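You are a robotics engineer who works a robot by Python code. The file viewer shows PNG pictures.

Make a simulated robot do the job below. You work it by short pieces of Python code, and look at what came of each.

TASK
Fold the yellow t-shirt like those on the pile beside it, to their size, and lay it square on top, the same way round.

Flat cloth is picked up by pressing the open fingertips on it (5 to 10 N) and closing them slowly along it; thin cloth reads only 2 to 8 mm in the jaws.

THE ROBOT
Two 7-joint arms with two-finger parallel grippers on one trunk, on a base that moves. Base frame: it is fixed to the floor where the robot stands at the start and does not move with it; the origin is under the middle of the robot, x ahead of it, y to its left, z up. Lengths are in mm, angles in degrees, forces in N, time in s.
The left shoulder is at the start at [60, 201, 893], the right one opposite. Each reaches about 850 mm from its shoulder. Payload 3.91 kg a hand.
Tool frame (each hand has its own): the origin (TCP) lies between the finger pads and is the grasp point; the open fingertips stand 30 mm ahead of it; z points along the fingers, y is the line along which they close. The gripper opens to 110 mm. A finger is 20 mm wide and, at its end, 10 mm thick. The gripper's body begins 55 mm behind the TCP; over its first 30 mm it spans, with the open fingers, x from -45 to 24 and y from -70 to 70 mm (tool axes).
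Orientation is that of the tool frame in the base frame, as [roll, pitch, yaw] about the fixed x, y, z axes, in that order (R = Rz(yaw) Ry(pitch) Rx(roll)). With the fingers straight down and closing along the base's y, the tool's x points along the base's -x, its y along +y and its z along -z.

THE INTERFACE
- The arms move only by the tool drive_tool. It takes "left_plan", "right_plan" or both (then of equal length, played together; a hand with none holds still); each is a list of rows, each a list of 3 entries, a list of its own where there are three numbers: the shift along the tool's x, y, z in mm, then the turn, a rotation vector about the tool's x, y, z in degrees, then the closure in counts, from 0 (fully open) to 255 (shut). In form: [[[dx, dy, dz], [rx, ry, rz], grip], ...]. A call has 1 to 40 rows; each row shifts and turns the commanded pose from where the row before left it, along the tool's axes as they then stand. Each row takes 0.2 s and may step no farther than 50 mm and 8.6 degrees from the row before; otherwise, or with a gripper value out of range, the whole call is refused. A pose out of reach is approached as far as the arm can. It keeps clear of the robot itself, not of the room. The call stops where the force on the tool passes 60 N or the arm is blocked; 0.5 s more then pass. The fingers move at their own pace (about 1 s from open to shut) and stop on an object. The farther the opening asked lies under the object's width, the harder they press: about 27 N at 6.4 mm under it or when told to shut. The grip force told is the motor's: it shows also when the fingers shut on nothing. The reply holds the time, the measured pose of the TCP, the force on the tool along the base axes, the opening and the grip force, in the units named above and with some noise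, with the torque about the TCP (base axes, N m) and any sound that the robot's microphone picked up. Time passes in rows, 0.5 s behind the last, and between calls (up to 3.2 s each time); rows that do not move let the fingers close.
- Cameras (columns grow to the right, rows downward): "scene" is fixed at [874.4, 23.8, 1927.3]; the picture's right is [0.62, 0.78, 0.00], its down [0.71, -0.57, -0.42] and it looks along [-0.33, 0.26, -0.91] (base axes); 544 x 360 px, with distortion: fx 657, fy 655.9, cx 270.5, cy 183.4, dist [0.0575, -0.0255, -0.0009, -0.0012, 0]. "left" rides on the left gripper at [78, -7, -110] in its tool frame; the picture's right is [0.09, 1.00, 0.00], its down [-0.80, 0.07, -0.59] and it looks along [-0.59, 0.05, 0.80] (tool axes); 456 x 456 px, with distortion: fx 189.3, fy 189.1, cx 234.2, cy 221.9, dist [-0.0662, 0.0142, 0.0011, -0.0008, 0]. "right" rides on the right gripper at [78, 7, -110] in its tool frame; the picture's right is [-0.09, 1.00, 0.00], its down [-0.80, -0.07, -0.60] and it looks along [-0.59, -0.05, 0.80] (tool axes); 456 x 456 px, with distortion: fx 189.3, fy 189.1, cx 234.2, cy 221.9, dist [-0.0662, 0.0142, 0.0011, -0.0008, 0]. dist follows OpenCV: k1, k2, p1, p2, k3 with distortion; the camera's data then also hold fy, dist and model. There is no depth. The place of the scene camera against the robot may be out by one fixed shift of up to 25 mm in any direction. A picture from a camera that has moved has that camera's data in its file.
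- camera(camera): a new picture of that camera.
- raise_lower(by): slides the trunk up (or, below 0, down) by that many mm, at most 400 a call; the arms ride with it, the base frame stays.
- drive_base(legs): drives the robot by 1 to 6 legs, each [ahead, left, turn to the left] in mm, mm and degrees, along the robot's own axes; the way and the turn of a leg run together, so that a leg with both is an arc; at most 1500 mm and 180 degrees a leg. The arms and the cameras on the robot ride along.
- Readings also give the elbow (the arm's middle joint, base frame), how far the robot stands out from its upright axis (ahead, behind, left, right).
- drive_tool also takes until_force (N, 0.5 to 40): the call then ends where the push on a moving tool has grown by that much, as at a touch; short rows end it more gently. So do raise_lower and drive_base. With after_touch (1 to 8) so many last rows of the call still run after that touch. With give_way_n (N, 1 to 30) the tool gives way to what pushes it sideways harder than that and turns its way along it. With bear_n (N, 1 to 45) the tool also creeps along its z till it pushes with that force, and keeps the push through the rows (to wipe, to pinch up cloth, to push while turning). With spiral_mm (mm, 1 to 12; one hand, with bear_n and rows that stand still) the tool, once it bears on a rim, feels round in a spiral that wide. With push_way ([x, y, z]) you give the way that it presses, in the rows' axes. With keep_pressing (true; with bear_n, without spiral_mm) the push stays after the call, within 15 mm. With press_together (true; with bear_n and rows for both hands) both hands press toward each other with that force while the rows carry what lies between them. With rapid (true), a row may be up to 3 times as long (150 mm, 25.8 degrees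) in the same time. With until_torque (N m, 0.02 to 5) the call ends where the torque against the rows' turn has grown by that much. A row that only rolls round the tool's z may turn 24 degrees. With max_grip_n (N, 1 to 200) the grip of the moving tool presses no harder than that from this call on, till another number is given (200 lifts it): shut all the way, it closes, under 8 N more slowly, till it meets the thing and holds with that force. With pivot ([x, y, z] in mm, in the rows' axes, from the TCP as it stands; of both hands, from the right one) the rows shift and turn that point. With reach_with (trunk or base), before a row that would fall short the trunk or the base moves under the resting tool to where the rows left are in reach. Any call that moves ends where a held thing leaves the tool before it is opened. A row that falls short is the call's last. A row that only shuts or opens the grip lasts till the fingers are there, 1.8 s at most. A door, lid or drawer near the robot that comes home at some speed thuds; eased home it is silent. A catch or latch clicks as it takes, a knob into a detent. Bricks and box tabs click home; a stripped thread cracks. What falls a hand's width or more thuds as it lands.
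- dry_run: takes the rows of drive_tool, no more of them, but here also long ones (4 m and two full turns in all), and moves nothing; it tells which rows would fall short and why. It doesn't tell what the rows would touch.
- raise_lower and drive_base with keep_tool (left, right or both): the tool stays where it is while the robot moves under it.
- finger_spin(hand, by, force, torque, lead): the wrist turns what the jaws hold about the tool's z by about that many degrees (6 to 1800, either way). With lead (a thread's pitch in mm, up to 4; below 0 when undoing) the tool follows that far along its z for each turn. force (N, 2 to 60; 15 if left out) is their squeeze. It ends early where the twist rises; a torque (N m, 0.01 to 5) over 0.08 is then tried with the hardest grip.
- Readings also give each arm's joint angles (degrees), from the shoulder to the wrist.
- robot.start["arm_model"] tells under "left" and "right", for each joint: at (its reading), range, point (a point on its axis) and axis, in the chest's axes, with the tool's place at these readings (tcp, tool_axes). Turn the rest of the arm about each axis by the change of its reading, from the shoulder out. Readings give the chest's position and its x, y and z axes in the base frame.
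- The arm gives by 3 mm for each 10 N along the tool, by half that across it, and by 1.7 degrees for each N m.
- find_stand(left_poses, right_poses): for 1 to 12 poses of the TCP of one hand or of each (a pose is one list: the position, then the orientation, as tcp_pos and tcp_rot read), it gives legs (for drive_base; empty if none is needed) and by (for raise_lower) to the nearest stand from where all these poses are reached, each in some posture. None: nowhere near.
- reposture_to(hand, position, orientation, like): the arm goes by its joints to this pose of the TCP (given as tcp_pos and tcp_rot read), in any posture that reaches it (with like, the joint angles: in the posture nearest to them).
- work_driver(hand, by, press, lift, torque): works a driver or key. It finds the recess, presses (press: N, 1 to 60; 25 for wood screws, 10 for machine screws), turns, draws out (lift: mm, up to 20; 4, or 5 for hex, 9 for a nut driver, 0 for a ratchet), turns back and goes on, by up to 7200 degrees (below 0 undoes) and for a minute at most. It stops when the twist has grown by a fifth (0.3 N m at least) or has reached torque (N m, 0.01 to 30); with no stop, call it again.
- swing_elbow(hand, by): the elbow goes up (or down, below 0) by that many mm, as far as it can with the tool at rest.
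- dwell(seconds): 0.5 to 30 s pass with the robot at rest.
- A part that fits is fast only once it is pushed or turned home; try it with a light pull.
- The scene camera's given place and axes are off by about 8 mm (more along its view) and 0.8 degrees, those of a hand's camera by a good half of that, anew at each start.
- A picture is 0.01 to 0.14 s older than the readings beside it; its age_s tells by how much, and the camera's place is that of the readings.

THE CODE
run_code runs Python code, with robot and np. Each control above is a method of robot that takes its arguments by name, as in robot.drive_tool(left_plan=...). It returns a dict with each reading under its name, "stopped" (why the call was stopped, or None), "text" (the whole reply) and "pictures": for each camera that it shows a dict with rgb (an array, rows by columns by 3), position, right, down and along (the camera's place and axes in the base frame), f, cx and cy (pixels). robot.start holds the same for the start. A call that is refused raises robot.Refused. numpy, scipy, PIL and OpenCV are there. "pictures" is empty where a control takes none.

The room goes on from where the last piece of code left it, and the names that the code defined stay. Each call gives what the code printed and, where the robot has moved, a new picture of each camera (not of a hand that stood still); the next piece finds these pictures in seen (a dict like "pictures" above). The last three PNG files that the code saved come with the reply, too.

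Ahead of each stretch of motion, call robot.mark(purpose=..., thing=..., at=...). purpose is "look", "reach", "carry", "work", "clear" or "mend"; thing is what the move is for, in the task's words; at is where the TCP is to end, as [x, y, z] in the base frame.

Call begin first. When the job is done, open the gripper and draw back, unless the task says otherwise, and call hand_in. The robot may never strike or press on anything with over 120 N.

Request:
begin()

```text
The code runs in /workdir/runs/start0.
time_s: 0.0
left_tcp_pos: [384.9, 344.8, 1137.5]
left_tcp_rot: [-179.9, 0.0, -180.0]
left_contact_force: [0.0, 0.0, 0.0]
left_wrist_torque: [0.0, 0.0, 0.0]
left_grip_width: 110.0
left_grasp_force: 0.1
left_joint angles: [-12.0, 7.5, -10.3, 56.5, -20.8, 115.2, -7.4]
left_elbow: [103.0, 308.0, 1211.0]
right_tcp_pos: [445.7, 7.5, 1069.5]
right_tcp_rot: [180.0, -0.1, -180.0]
right_contact_force: [0.0, 0.0, 0.0]
right_wrist_torque: [0.0, 0.0, 0.0]
right_grip_width: 110.0
right_grasp_force: 0.1
right_joint angles: [-42.7, 34.7, -4.7, 53.5, -13.3, 104.3, 36.6]
right_elbow: [201.0, -174.0, 1198.0]
trunk travel left (down, up): [-337.0, 253.0]
robot x, y, heading: [-2.0, 2.9, -0.0]
stands out: [500.0, 290.0, 420.0, 300.0]
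chest position: [1.4, 0.7, 892.4]
chest axes: [[1.0, 0.0, -0.0016], [0.0, 1.0, -0.0008], [0.0016, 0.0008, 1.0]]
at 0 s; pictures: scene, right, left
```

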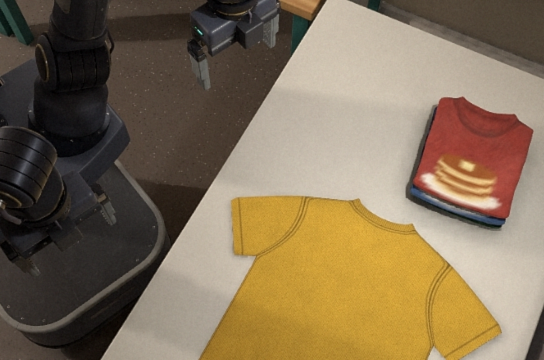

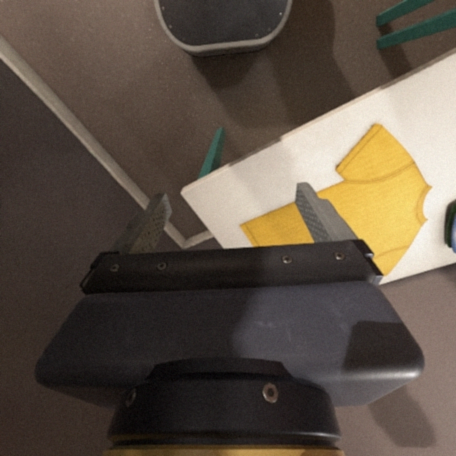

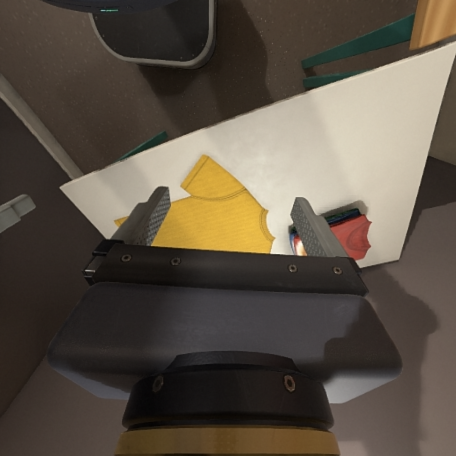

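```python
import cv2, json
from PIL import Image
S=robot.start
print(S.keys())
for k,p in S['pictures'].items():
    print(k,{a:(b if a!='rgb' else b.shape) for a,b in p.items()})
print(S['arm_model'])
def save(p,name,scale=3,crop=None):
    im=p['rgb'] if isinstance(p,dict) else p
    if crop: im=im[crop[1]:crop[3],crop[0]:crop[2]]
    Image.fromarray(np.asarray(im).astype(np.uint8)).resize((int(im.shape[1]*scale),int(im.shape[0]*scale)),Image.BICUBIC).save(name)
save(S['pictures']['scene'],'scene.png',3)
save(S['pictures']['left'],'left.png',3)
save(S['pictures']['right'],'right.png',3)
```

```text
dict_keys(['stopped', 'text', 'time_s', 'left_tcp_pos', 'left_tcp_rot', 'left_contact_force', 'left_wrist_torque', 'left_grip_width', 'left_grasp_force', 'left_joint angles', 'left_elbow', 'right_tcp_pos', 'right_tcp_rot', 'right_contact_force', 'right_wrist_torque', 'right_grip_width', 'right_grasp_force', 'right_joint angles', 'right_elbow', 'trunk travel left (down, up)', 'robot x, y, heading', 'stands out', 'chest position', 'chest axes', 'pictures', 'arm_model'])
scene {'position': array([ 874.4,   23.8, 1927.3]), 'right': array([0.6241, 0.7813, 0.    ]), 'down': array([ 0.7076, -0.5652, -0.424 ]), 'along': array([-0.3313,  0.2647, -0.9056]), 'f': 657.0, 'cx': 270.5, 'cy': 183.4, 'fy': 655.9, 'dist': array([ 0.0575, -0.0255, -0.0009, -0.0012,  0.    ]), 'model': 'radial', 'age_s': 0.044, 'rgb': (360, 544, 3)}
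right {'position': array([ 368.4,   13.5, 1179.3]), 'right': array([8.820e-02, 9.961e-01, 4.000e-04]), 'down': array([ 0.8011, -0.0712,  0.5942]), 'along': array([ 0.592 , -0.0521, -0.8044]), 'f': 189.3, 'cx': 234.2, 'cy': 221.9, 'fy': 189.1, 'dist': array([-0.0662,  0.0142,  0.0011, -0.0008,  0.    ]), 'model': 'radial', 'age_s': 0.045, 'rgb': (456, 456, 3)}
left {'position': array([ 307.6,  337.9, 1247.8]), 'right': array([-8.690e-02,  9.963e-01, -2.000e-04]), 'down': array([0.8008, 0.0699, 0.5949]), 'along': array([ 0.5927,  0.0515, -0.8039]), 'f': 189.3, 'cx': 234.2, 'cy': 221.9, 'fy': 189.1, 'dist': array([-0.0662,  0.0142,  0.0011, -0.0008,  0.    ]), 'model': 'radial', 'age_s': 0.045, 'rgb': (456, 456, 3)}
{'left': {'at': [-11.96, 7.46, -10.32, 56.51, -20.76, 115.18, -7.39], 'range': [[-129.0, 129.0], [-84.0, 118.0], [-147.0, 147.0], [2.0, 152.0], [-164.0, 164.0], [-115.0, 115.0], [-172.0, 172.0]], 'point': [[58.8, 145.6, -150.7], [58.6, 200.7, 0.5], [71.3, 232.5, 95.9], [101.0, 306.8, 318.6], [190.5, 318.3, 361.3], [380.7, 342.9, 452.2], [380.9, 342.9, 382.2]], 'axis': [[-0.0015, 0.3421, 0.9397], [0.2077, 0.9193, -0.3344], [-0.1256, -0.3139, -0.9411], [0.0306, 0.9469, -0.32], [-0.8962, -0.1157, -0.4282], [-0.1282, 0.9917, 0.0004], [-0.003, -0.0008, 1.0]], 'slides': [False, False, False, False, False, False, False], 'tcp': [381.3, 343.1, 247.2], 'tool_axes': [[-1.0, 0.0003, -0.003], [0.0003, 1.0, 0.0008], [0.003, 0.0008, -1.0]]}, 'right': {'at': [-42.72, 34.71, -4.68, 53.46, -13.32, 104.26, 36.64], 'range': [[-129.0, 129.0], [-84.0, 118.0], [-147.0, 147.0], [2.0, 152.0], [-164.0, 164.0], [-115.0, 115.0], [-172.0, 172.0]], 'point': [[58.8, -146.8, -151.0], [58.6, -202.1, 0.2], [100.9, -194.0, 92.0], [199.5, -175.0, 306.2], [277.1, -117.2, 331.0], [441.9, 5.5, 383.7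], [442.0, 5.6, 313.7]], 'axis': [[0.0015, 0.3437, -0.9391], [-0.6789, 0.6899, 0.2514], [0.4169, 0.0803, 0.9054], [-0.6273, 0.7463, 0.2226], [0.7768, 0.5787, 0.2486], [-0.5973, 0.802, -0.0005], [0.0022, 0.001, -1.0]], 'slides': [False, False, False, False, False, False, False], 'tcp': [442.3, 5.7, 178.7], 'tool_axes': [[-1.0, -0.0007, -0.0022], [-0.0007, 1.0, 0.001], [0.0022, 0.001, -1.0]]}}
at 0 s; pictures: scene.png, left.png, right.png
```

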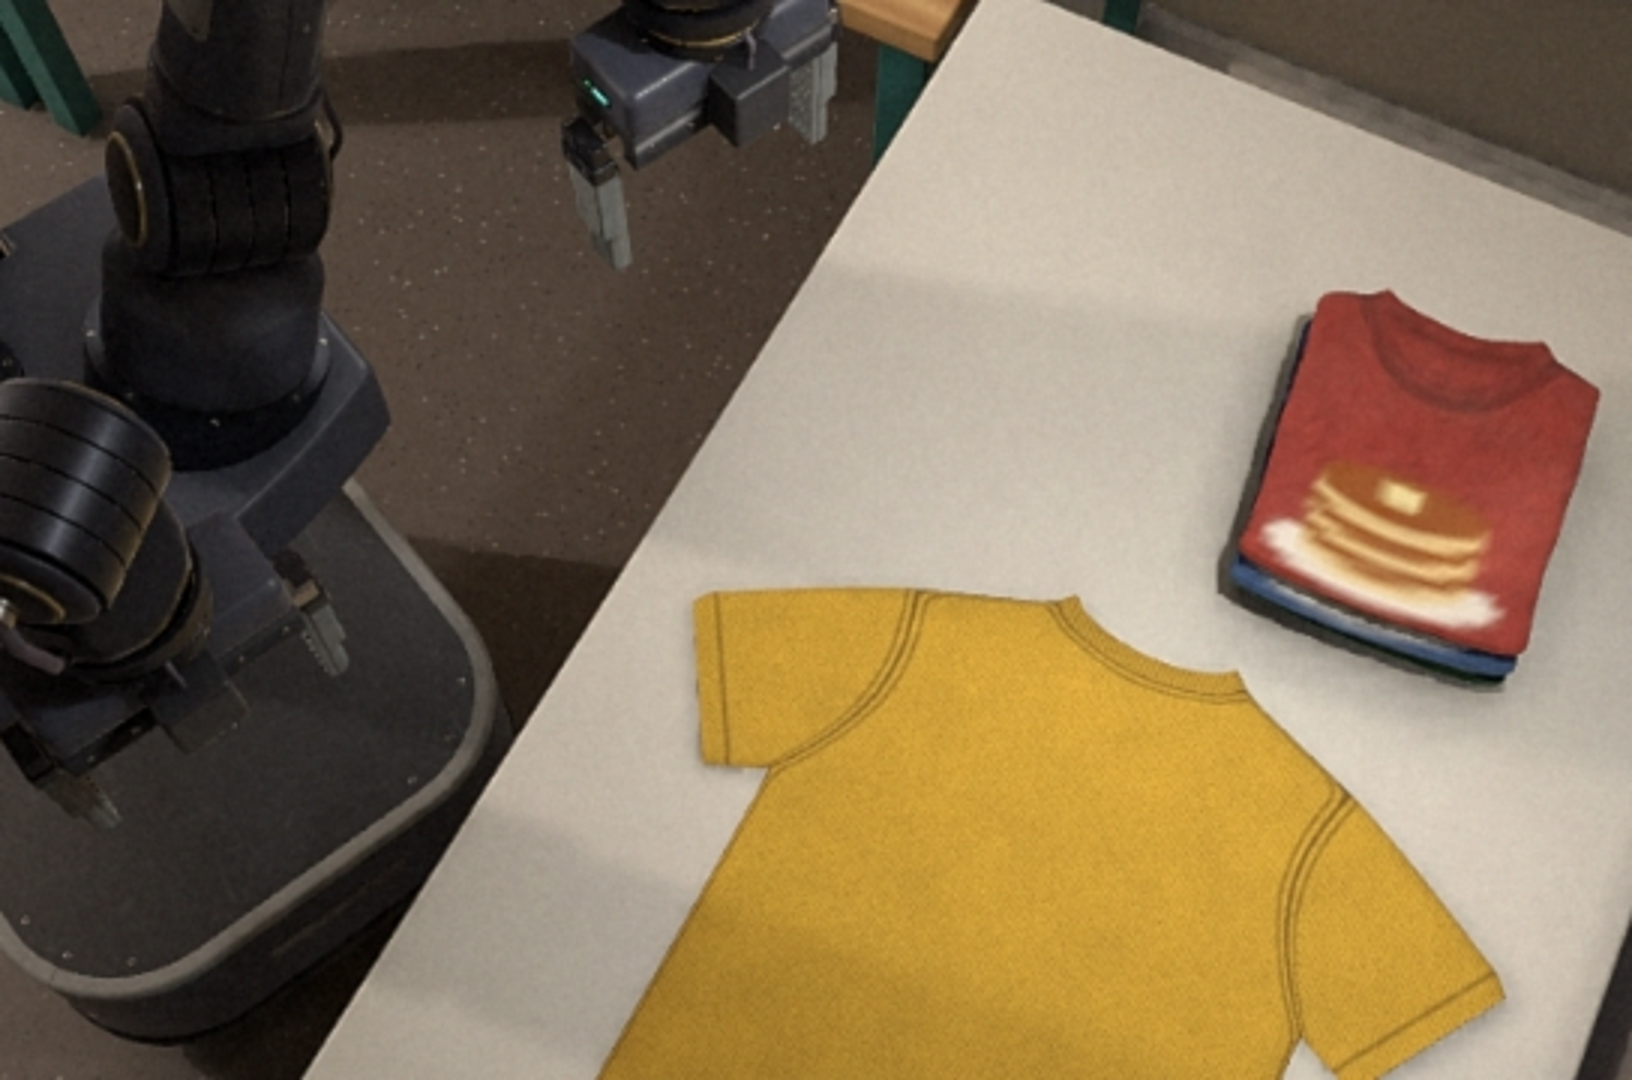

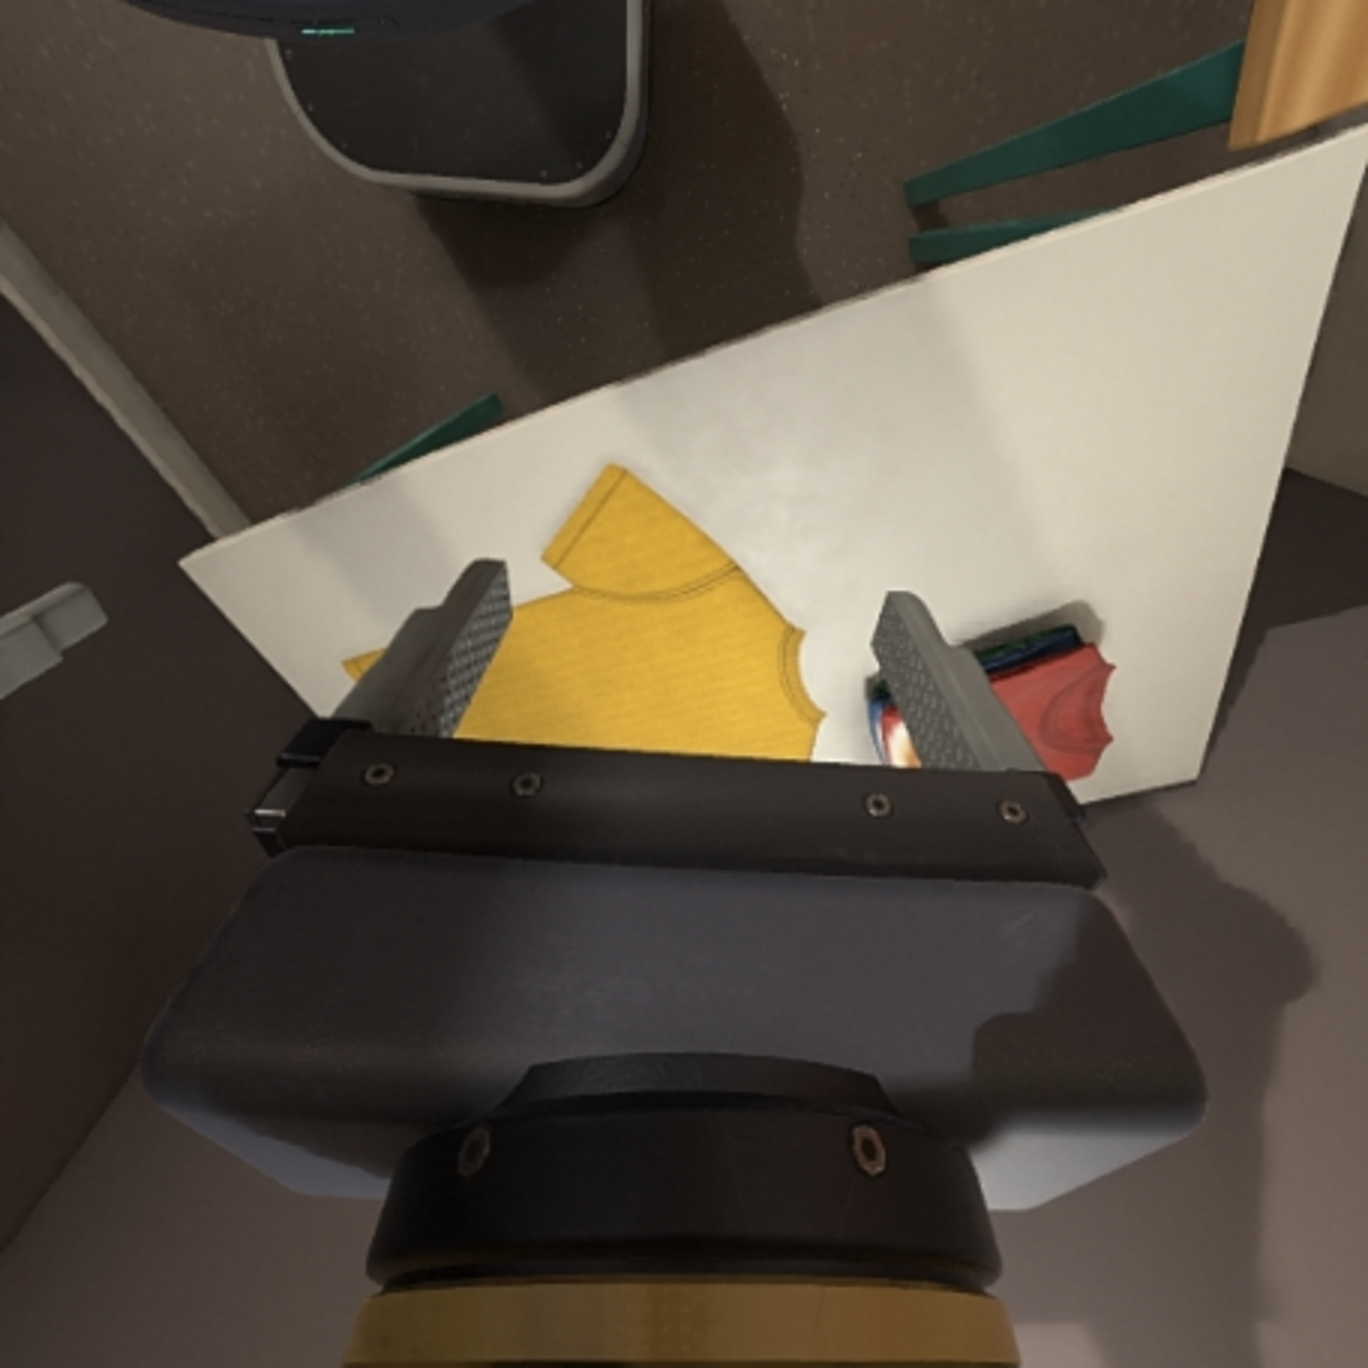

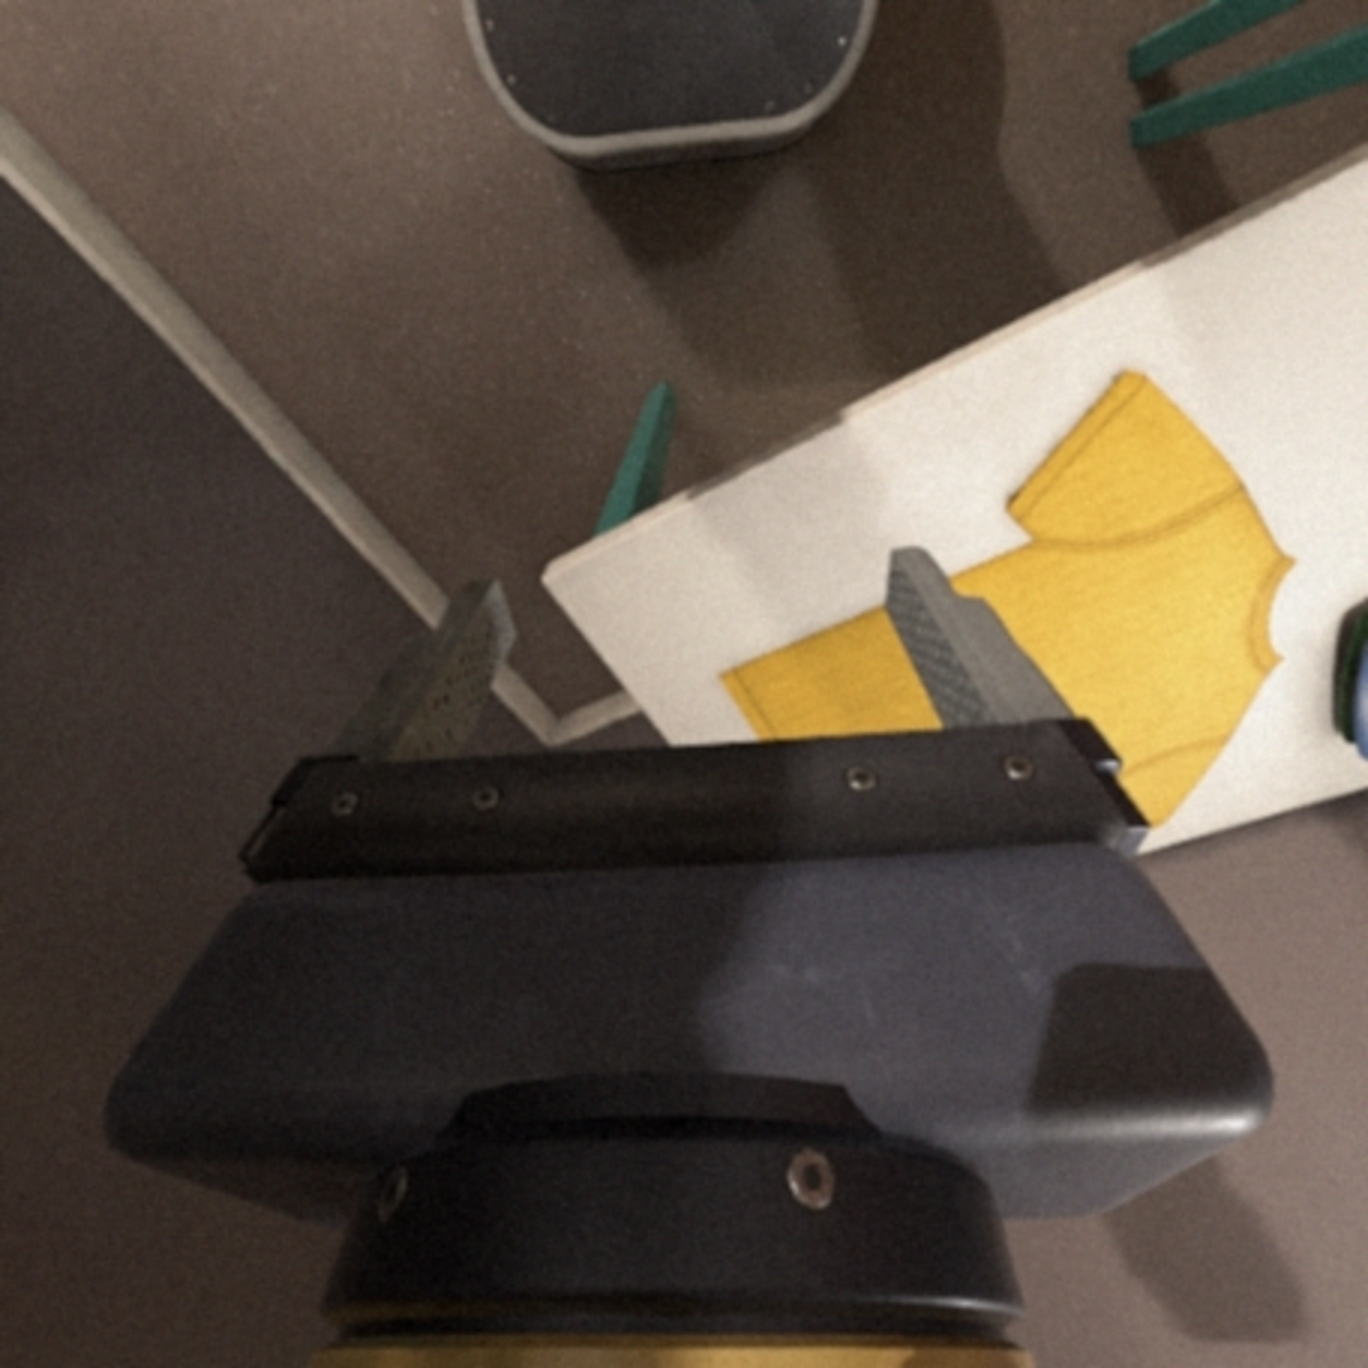

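```python
def Kof(p): return np.array([[p['f'],0,p['cx']],[0,p.get('fy',p['f']),p['cy']],[0,0,1.]])
def Rof(p): return np.array([p['right'],p['down'],p['along']],float)
def ray(p,uv):
    x=cv2.undistortPointsIter(np.array([[uv]],float),Kof(p),np.array(p['dist'],float),None,None,(3,50,1e-9))[0,0]
    d=Rof(p).T@np.array([x[0],x[1],1.]); return np.array(p['position'],float),d/np.linalg.norm(d)
def onz(p,uv,z):
    o,d=ray(p,uv); return o+d*(z-o[2])/d[2]
def proj(p,X):
    X=np.atleast_2d(np.array(X,float)); c=(X-np.array(p['position']))@Rof(p).T
    uv,_=cv2.projectPoints(c,np.zeros(3),np.zeros(3),Kof(p),np.array(p['dist'],float)); return uv[:,0]
def tri(obs):
    A=np.zeros((3,3));b=np.zeros(3);rs=[]
    for p,uv in obs:
        o,d=ray(p,uv);M=np.eye(3)-np.outer(d,d);A+=M;b+=M@o;rs.append((o,M))
    X=np.linalg.solve(A,b);return X,[round(float(np.linalg.norm(M@(X-o))),1) for o,M in rs]
P0=S['pictures'];sc,L,R=P0['scene'],P0['left'],P0['right']
def u(x,y,s=3): return ((x+.5)/s-.5,(y+.5)/s-.5)
feat={
'near sleeve top':[(sc,u(697,598)),(L,u(615,463)),(R,u(1133,370))],
'near sleeve bot':[(sc,u(703,764)),(L,u(541,556)),(R,u(1007,508))],
'near pit':[(sc,u(769,769)),(L,u(574,588)),(R,u(1033,541))],
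'near shoulder':[(sc,u(920,590)),(L,u(738,566)),(R,u(1244,485))],
'collar near':[(sc,u(1077,596)),(L,u(805,631)),(R,u(1296,560))],
'collar far':[(sc,u(1237,671)),(L,u(826,714)),(R,u(1283,659))],
'hem near':[(L,u(343,663)),(R,u(722,676))],
'table corner':[(L,u(180,563)),(R,u(545,574))],
'pile collar n':[(sc,u(1388,290)),(L,u(1116,667))],
'pile collar f':[(sc,u(1546,342)),(L,u(1113,740))],
'pile corner':[(sc,u(1320,296)),(L,u(1091,645))],
}
for k,v in feat.items():
    X,e=tri(v);print(k,X.round(1),e, tri(v[1:])[0].round(1) if len(v)==3 else '')
```

```text
near sleeve top [443.5 278.2 798.8] [2.0, 3.6, 1.9] [445.2 279.6 795.4]
near sleeve bot [530.8 215.1 797.3] [1.0, 1.9, 1.5] [531.  215.7 797. ]
near pit [558.8 242.6 797.2] [1.1, 3.0, 2.7] [560.4 242.6 794.9]
near shoulder [525.  387.8 797.8] [2.0, 2.4, 2.6] [525.4 386.9 797.1]
collar near [589.  461.1 796.1] [3.3, 2.5, 1.8] [588.4 458.5 796.8]
collar far [688.6 503.  796.7] [4.1, 2.8, 2.8] [688.8 500.8 796.2]
hem near [666.2   3.4 793.8] [2.3, 2.3] 
table corner [ 563.3 -125.8  787.3] [5.2, 5.2] 
pile collar n [567.8 737.  851.6] [3.3, 3.3] 
pile collar f [656.9 785.9 849.9] [4.3, 4.3] 
pile corner [544.9 698.1 855.1] [3.3, 3.3]
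at 0 s; pictures: none, as the robot has not moved
```

```python
def ortho(p,z,xr,yr,res=1.0,origin=None,ang=0,grid=50,mask=False):
    # image: columns = -v (v: local y), rows = -u (local x)   (robot's view from above)
    us=np.arange(xr[1],xr[0],-res);vs=np.arange(yr[1],yr[0],-res)
    U,V=np.meshgrid(us,vs,indexing='ij')
    c,s=np.cos(np.radians(ang)),np.sin(np.radians(ang));o=np.zeros(2) if origin is None else origin
    X=np.stack([o[0]+c*U-s*V,o[1]+s*U+c*V,np.full_like(U,z)],-1).reshape(-1,3)
    cc=(X-np.array(p['position']))@Rof(p).T
    x=cc[:,0]/cc[:,2];y=cc[:,1]/cc[:,2];r2=x*x+y*y;k1,k2,p1,p2,k3=p['dist']
    f=1+k1*r2+k2*r2*r2
    xd=x*f+2*p1*x*y+p2*(r2+2*x*x);yd=y*f+p1*(r2+2*y*y)+2*p2*x*y
    mx=(p['f']*xd+p['cx']);my=(p['fy']*yd+p['cy'])
    bad=(cc[:,2]<=0)|(r2>3.5);mx[bad]=-10;my[bad]=-10
    im=cv2.remap(np.ascontiguousarray(p['rgb']).astype(np.uint8),mx.reshape(U.shape).astype(np.float32),my.reshape(U.shape).astype(np.float32),cv2.INTER_CUBIC)
    if grid:
        ov=im.copy()
        for a in np.arange(np.ceil(xr[0]/grid)*grid,xr[1],grid):
            r=int(round((xr[1]-a)/res));cv2.line(ov,(0,r),(im.shape[1],r),(0,255,255),1)
        for a in np.arange(np.ceil(yr[0]/grid)*grid,yr[1],grid):
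            r=int(round((yr[1]-a)/res));cv2.line(ov,(r,0),(r,im.shape[0]),(0,255,255),1)
        im=cv2.addWeighted(im,.7,ov,.3,0)
        for a in np.arange(np.ceil(xr[0]/grid)*grid,xr[1],grid):
            r=int(round((xr[1]-a)/res));cv2.putText(im,str(int(a)),(2,r-2),0,.4,(255,0,255),1)
        for a in np.arange(np.ceil(yr[0]/grid)*grid,yr[1],grid):
            r=int(round((yr[1]-a)/res));cv2.putText(im,str(int(a)),(r+2,12),0,.4,(255,0,255),1)
    return im
for n,p in (('sc',sc),('L',L),('R',R)):
    Image.fromarray(ortho(p,796,(100,1200),(-250,1100),1.0)).save(f'o_{n}.png')
```

```text
at 0 s; pictures: o_sc.png, o_L.png, o_R.png
```

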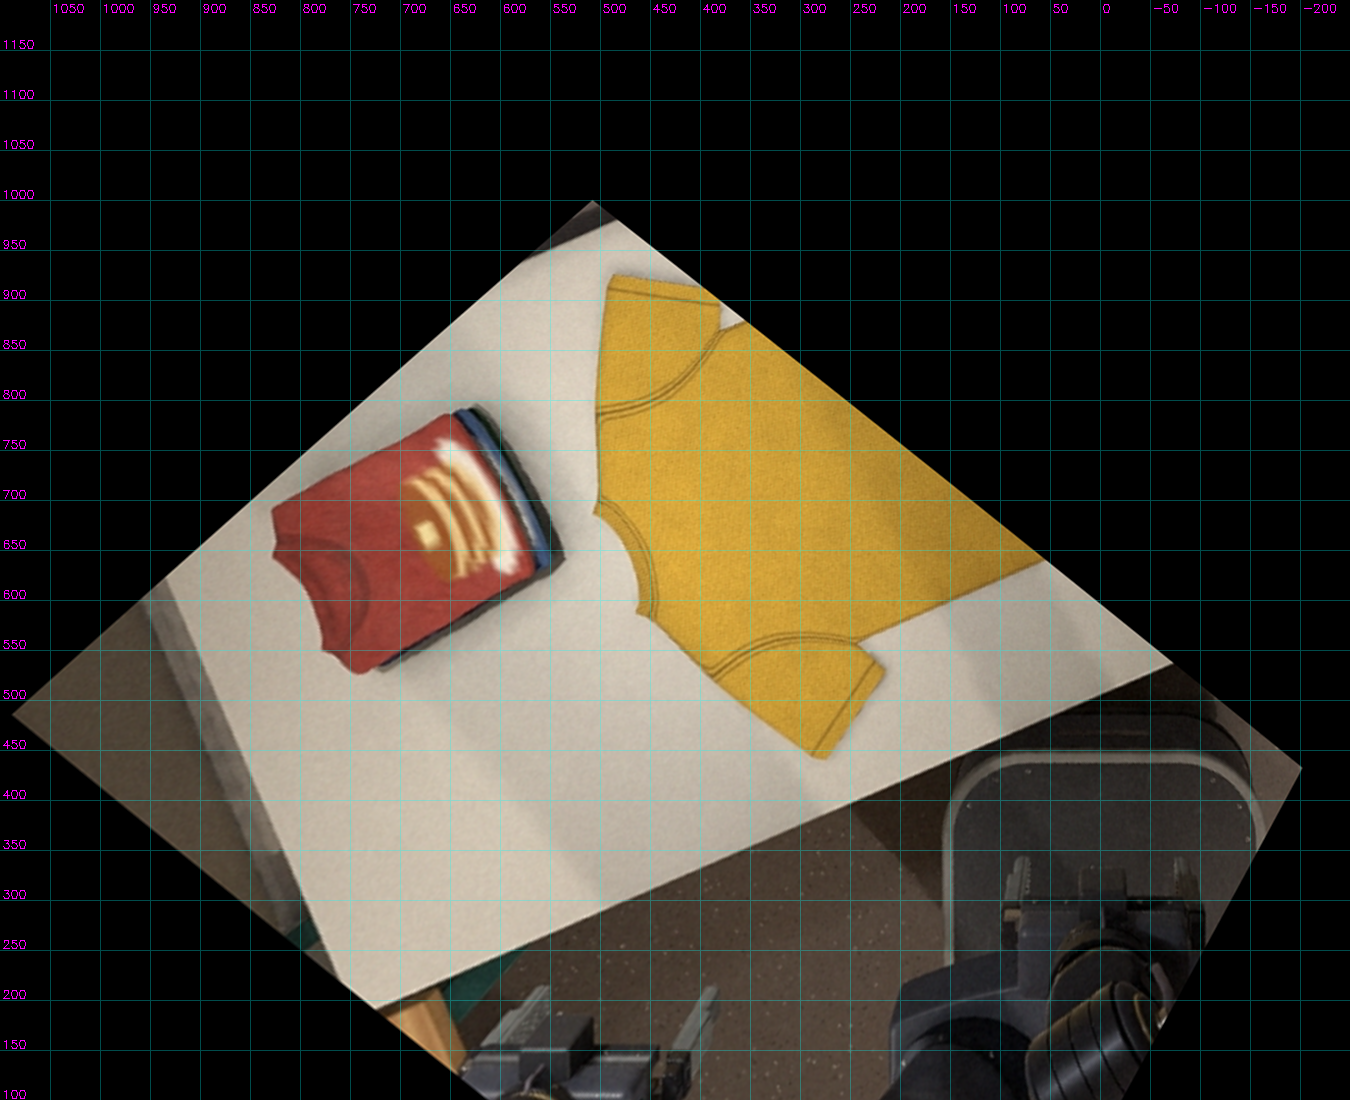

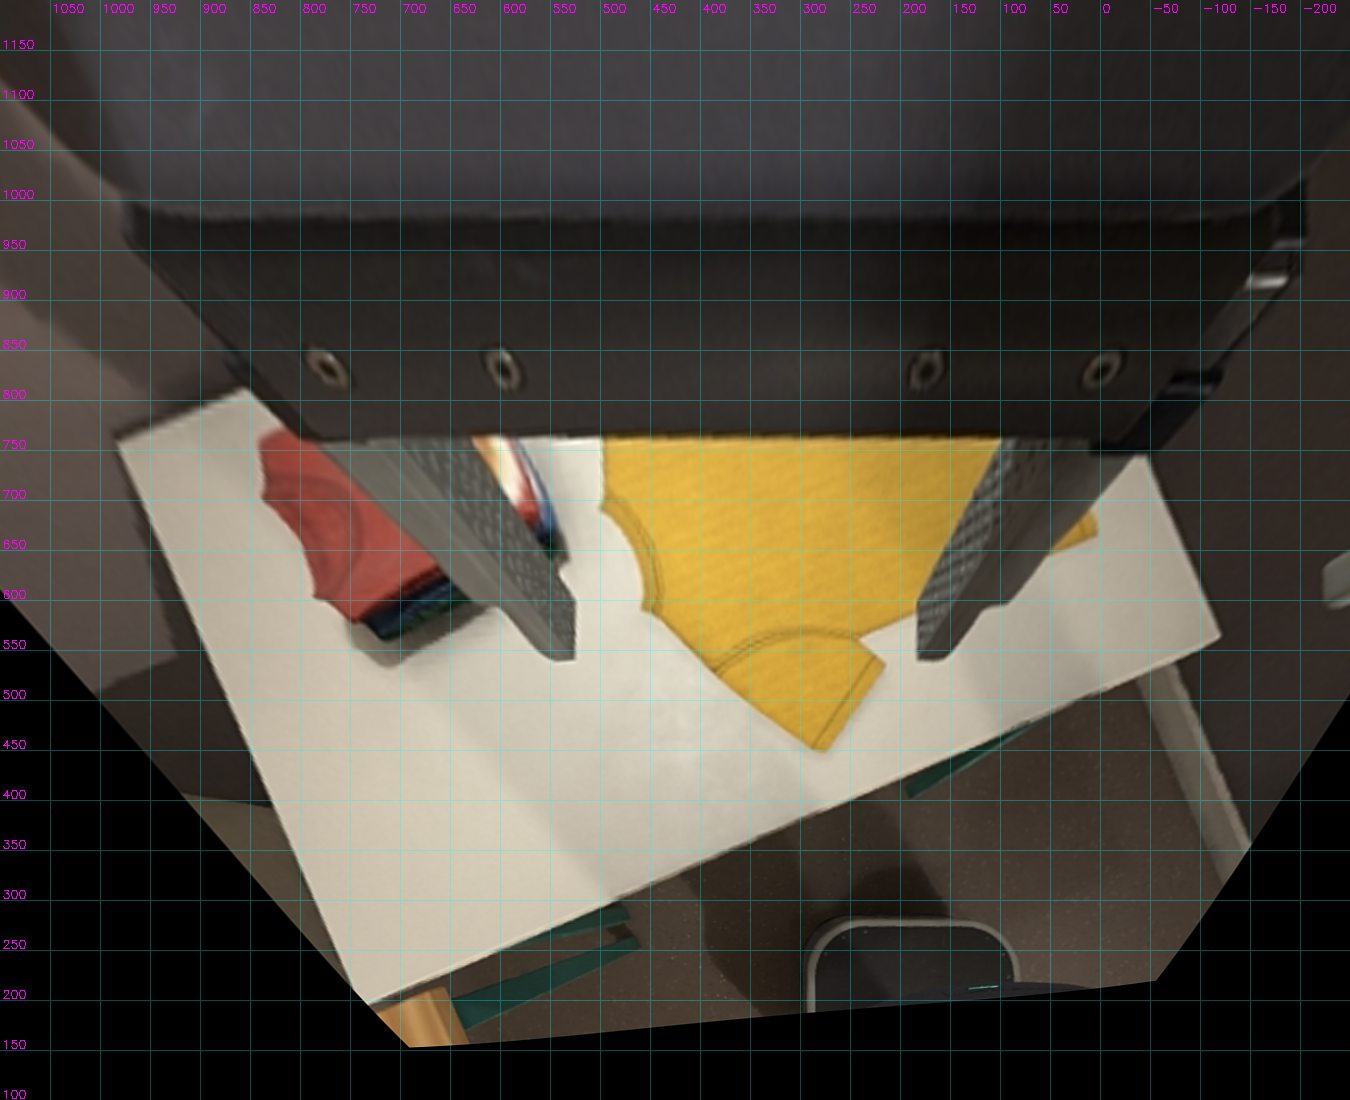

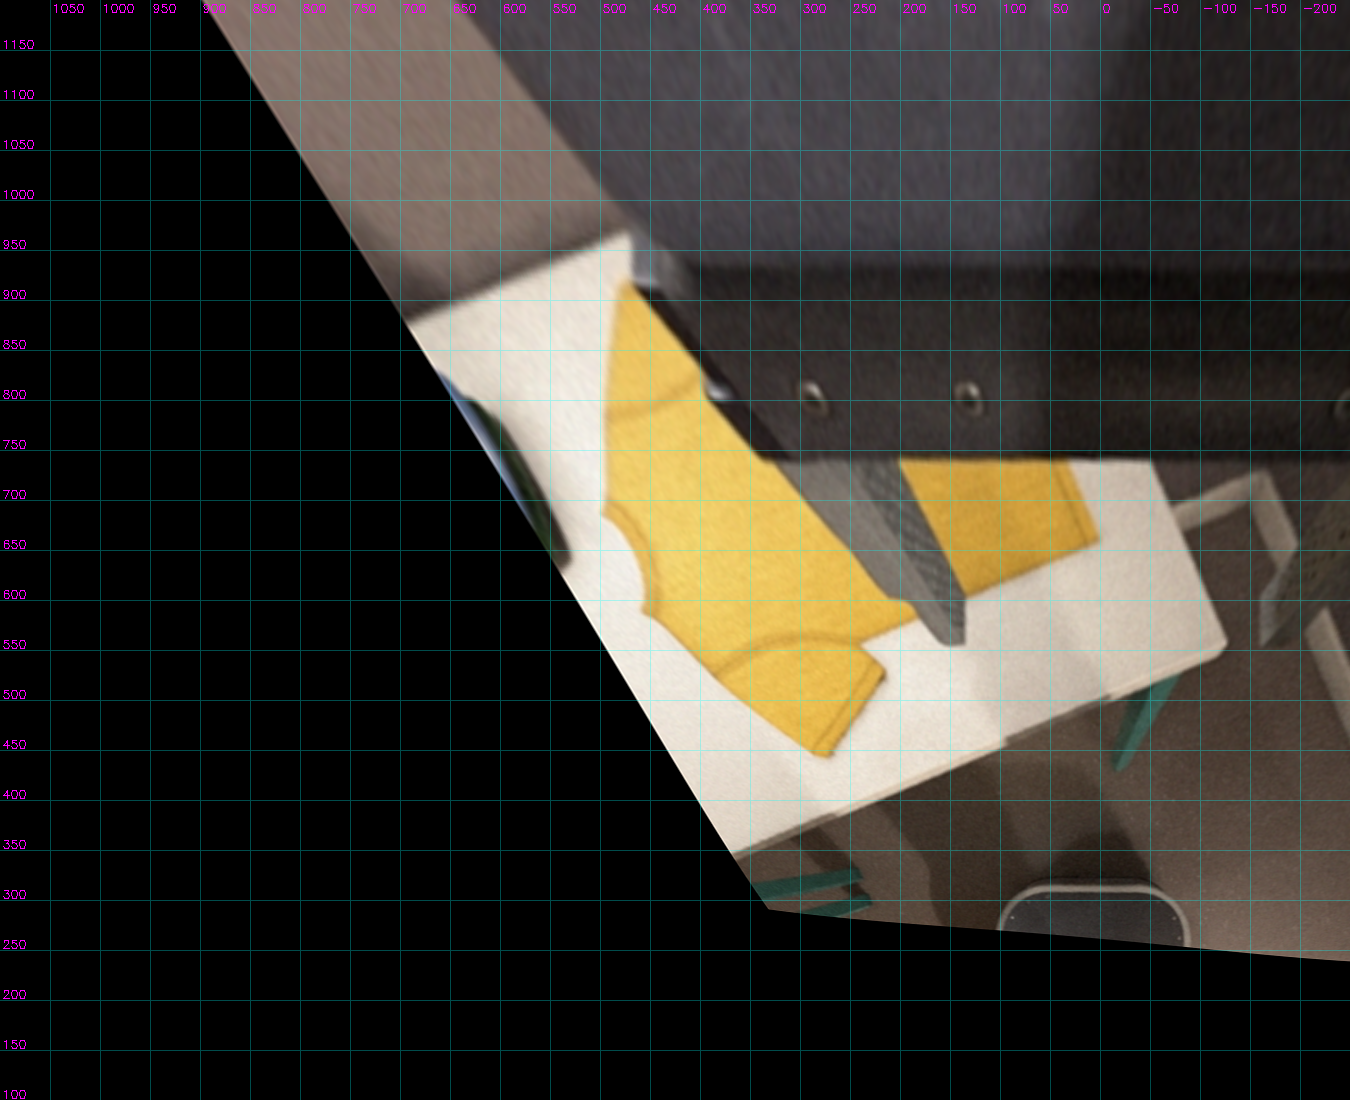

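```python
ANG=23.3
def toT(X,ang=None):
    a=np.radians(ANG if ang is None else ang);c,s=np.cos(a),np.sin(a);X=np.array(X,float);Y=X.copy()
    Y[...,0]=c*X[...,0]+s*X[...,1];Y[...,1]=-s*X[...,0]+c*X[...,1];return Y
def toB(X): return toT(X,-ANG)
for k,v in feat.items():
    print(k,toT(tri(v)[0]).round(1), toT(onz(v[0][0],v[0][1],796)).round(1))
for k,uv in dict(farsleevetop=(1503,985),farpit=(1303,1040),farshoulder=(1350,795),edge1=(597,1079),tab1=(300,1079),tab2=(980,0),tabfar=(1575,1079),tabfar2=(1631,915)).items():
    print(k,toT(onz(sc,u(*uv),796)).round(1))
# average several scene pictures to cut the grain
ims=[robot.camera(camera='scene')['pictures']['scene'] for i in range(8)]
sca=dict(ims[0]);sca['rgb']=np.mean([i['rgb'] for i in ims],0).astype(np.uint8)
Image.fromarray(ortho(sca,796,(400,1150),(-350,700),0.7,ang=ANG)).save('a.png')
Image.fromarray(ortho(sca,852,(680,980),(220,560),0.3,ang=ANG,grid=20)).save('b.png')
save(sca,'c.png',8,(390,80,544,245))
```

```text
near sleeve top [517.4  80.  798.8] [514.6  80.7 796. ]
near sleeve bot [572.6 -12.4 797.3] [571.8 -12.8 796. ]
near pit [609.2   1.8 797.2] [608.4   3.1 796. ]
near shoulder [635.6 148.5 797.8] [635.4 151.4 796. ]
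collar near [723.4 190.5 796.1] [724.1 194.  796. ]
collar far [831.4 189.6 796.7] [831.9 194.4 796. ]
hem near [ 613.2 -260.4  793.8] [ 614.6 -260.3  796. ]
table corner [ 467.6 -338.3  787.3] [ 471.4 -332.   796. ]
pile collar n [813.  452.3 851.6] [813.2 496.7 796. ]
pile collar f [914.2 462.  849.9] [919.7 507.  796. ]
pile corner [776.6 425.6 855.1] [774.9 471.1 796. ]
farsleevetop [1039.8   87.3  796. ]
farpit [951.6   4.3 796. ]
farshoulder [922.1 152.4 796. ]
edge1 [ 610.8 -202.4  796. ]
tab1 [ 464.2 -279.6  796. ]
tab2 [462.4 590.7 796. ]
tabfar [1092.4   56.2  796. ]
tabfar2 [1090.7  160.8  796. ]
at 0 s; pictures: a.png, b.png, c.png
```

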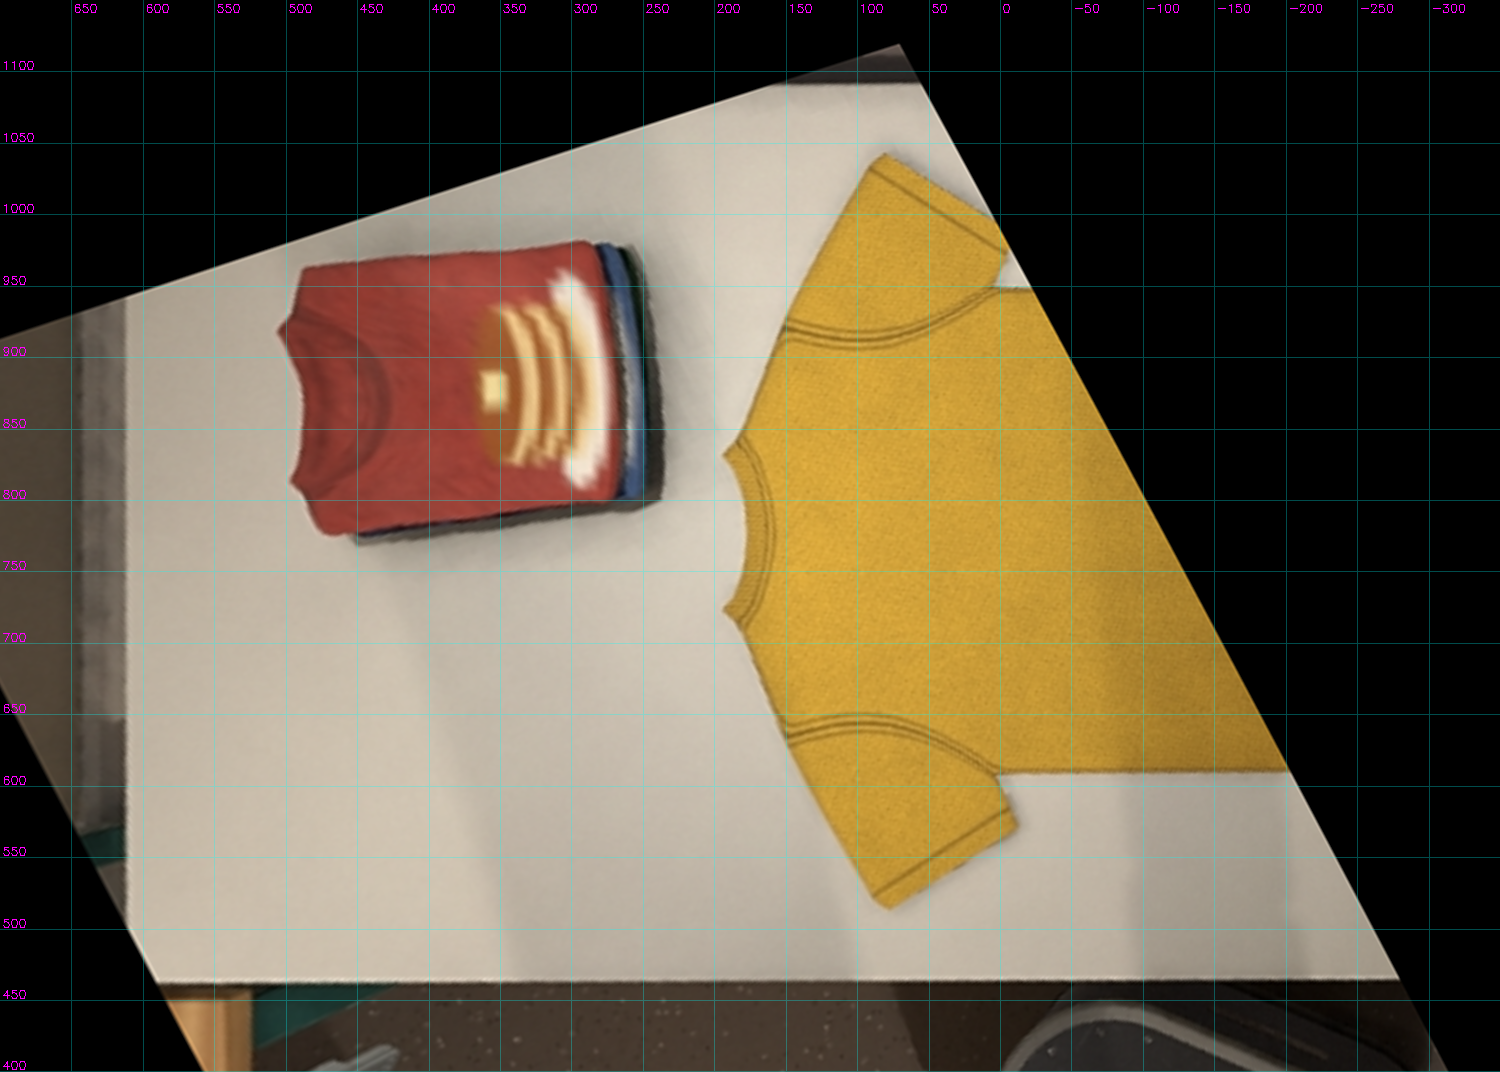

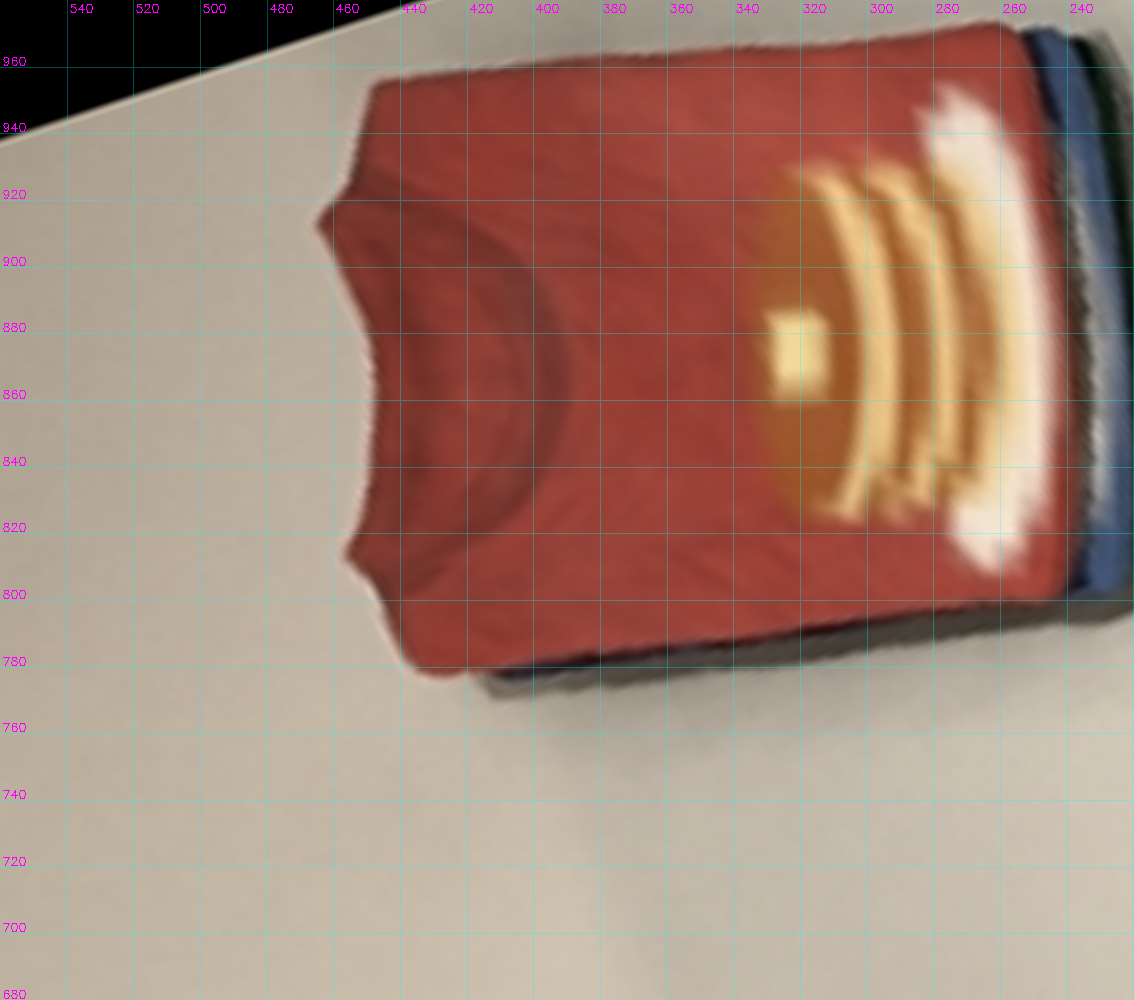

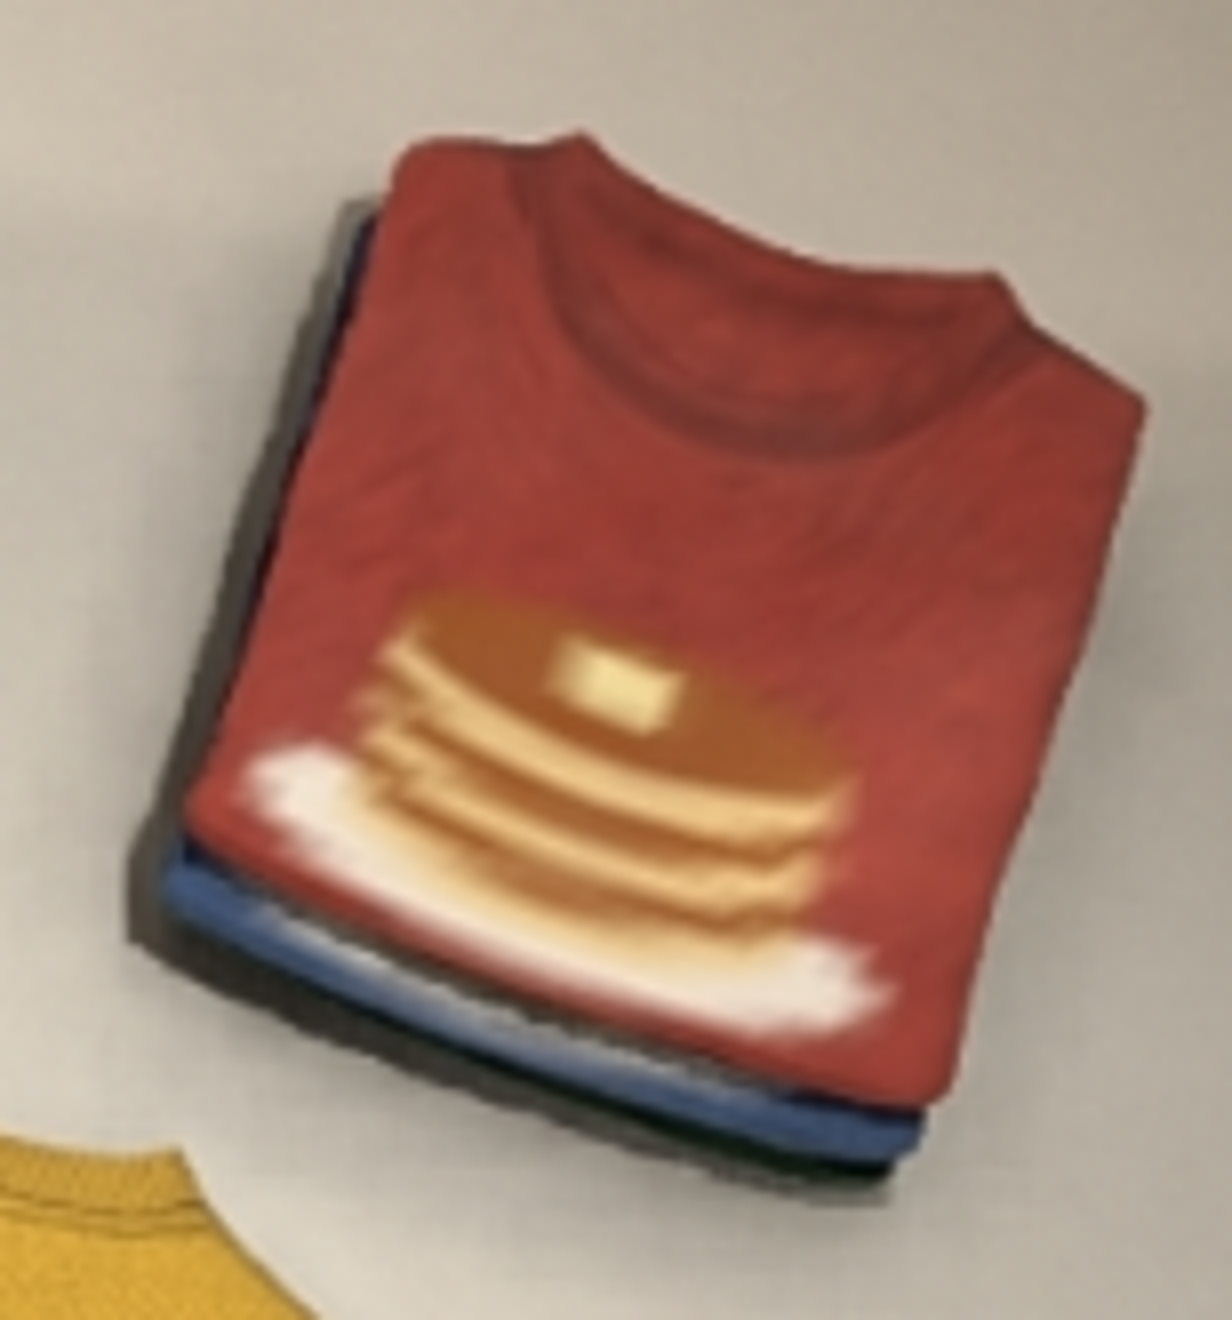

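```python
from scipy.spatial.transform import Rotation as Rot
print('right leg foot',toT(onz(R,u(665,385),0)).round(),toT(onz(L,u(497,400),0)).round())
print('left leg foot',toT(onz(R,u(1135,130),0)).round(),toT(onz(L,u(915,250),0)).round())
print('other leg foot',toT(onz(R,u(1133,65),0)).round(),toT(onz(L,u(908,192),0)).round())
print('wall',[toT(onz(R,u(*q),0)).round() for q in [(0,110),(440,590),(558,720),(630,692)]])
print('bench corner',tri([(sc,u(940,42)),(L,u(1250,143))]), toT(tri([(sc,u(940,42)),(L,u(1250,143))])[0]))
print('base screw',tri([(sc,u(462,681)),(R,u(842,41))]),tri([(sc,u(411,779)),(R,u(808,88))]),tri([(sc,u(130,961)),(R,u(770,106))]))
for z in (200,250,300,350): print(z,onz(R,u(680,140),z).round(),onz(L,u(470,190),z).round(),onz(sc,u(300,900),z).round(),onz(L,u(640,50),z).round(),onz(sc,u(430,570),z).round())
for z in (650,700,750): print('chest',z,onz(sc,u(388,420),z).round(),onz(sc,u(265,550),z).round(),onz(sc,u(325,315),z).round())
def RT(yaw=0,pitch=0,roll=0):
    # tool down, closing along v; yaw about z; pitch>0: fingers lean away (+u); roll>0: fingers lean to +v
    R0=np.array([[-1,0,0],[0,1,0],[0,0,-1.]])
    return Rot.from_euler('z',ANG,degrees=True).as_matrix()@Rot.from_euler('x',roll,degrees=True).as_matrix()@Rot.from_euler('y',-pitch,degrees=True).as_matrix()@Rot.from_euler('z',yaw,degrees=True).as_matrix()@R0
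def pose(p,Rm): return [float(a) for a in toB(p)]+[float(a) for a in Rot.from_matrix(Rm).as_euler('xyz',degrees=True)]
for pit in (0,15,30):
    r=robot.find_stand(left_poses=[pose([1010,60,826],RT(0,pit)),pose([545,60,826],RT(0,0))],right_poses=[pose([935,-240,826],RT(0,pit)),pose([625,-240,826],RT(0,0))])
    print(pit,r['text'])
im=sca['rgb'].astype(float);im=(255*(im/255)**0.5).astype(np.uint8);save(im,'a.png',4,(0,0,240,360))
im=L['rgb'].astype(float);im=(255*(im/255)**0.5).astype(np.uint8);save(im,'b.png',5,(0,0,260,110))
```

```text
right leg foot [ 485. -293.    0.] [ 508. -291.    0.]
left leg foot [501. 563.   0.] [516. 562.   0.]
other leg foot [421. 566.   0.] [426. 561.   0.]
wall [array([-364., -995.,    0.]), array([ 613., -990.,    0.]), array([1080., -991.,    0.]), array([1091., -760.,    0.])]
bench corner (array([208.84919812, 669.39343175, 802.15430924]), [4.9, 4.9]) [456.59235164 532.19261406 802.15430924]
base screw (array([167.65355059, 186.86564886, 265.66864103]), [5.4, 5.4]) (array([227.64587363, 117.81508747, 325.85435646]), [29.0, 29.0]) (array([393.97286408, -30.92232915, 916.05570611]), [98.1, 98.1])
200 [229.  -4. 200.] [244. -10. 200.] [226. -41. 200.] [ 76. 234. 200.] [ 29. 229. 200.]
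250 [236.  -3. 250.] [247.   7. 250.] [245. -39. 250.] [ 87. 239. 250.] [ 53. 223. 250.]
300 [243.  -2. 300.] [250.  23. 300.] [264. -37. 300.] [ 98. 244. 300.] [ 78. 217. 300.]
350 [250.  -2. 350.] [253.  40. 350.] [283. -36. 350.] [109. 249. 350.] [102. 211. 350.]
chest 650 [129. 220. 650.] [163.  93. 650.] [ 24. 233. 650.]
chest 700 [158. 212. 700.] [191.  90. 700.] [ 57. 225. 700.]
chest 750 [187. 204. 750.] [219.  88. 750.] [ 90. 217. 750.]
0 legs: [[375.0, 225.0, 0.0], [0.0, 0.0, 15.0]]
by: 0.0
15 legs: [[375.0, 225.0, 0.0], [0.0, 0.0, 15.0]]
by: 0.0
30 legs: [[300.0, 225.0, 0.0]]
by: 0.0
at 0 s; pictures: scene, a.png, b.png
```

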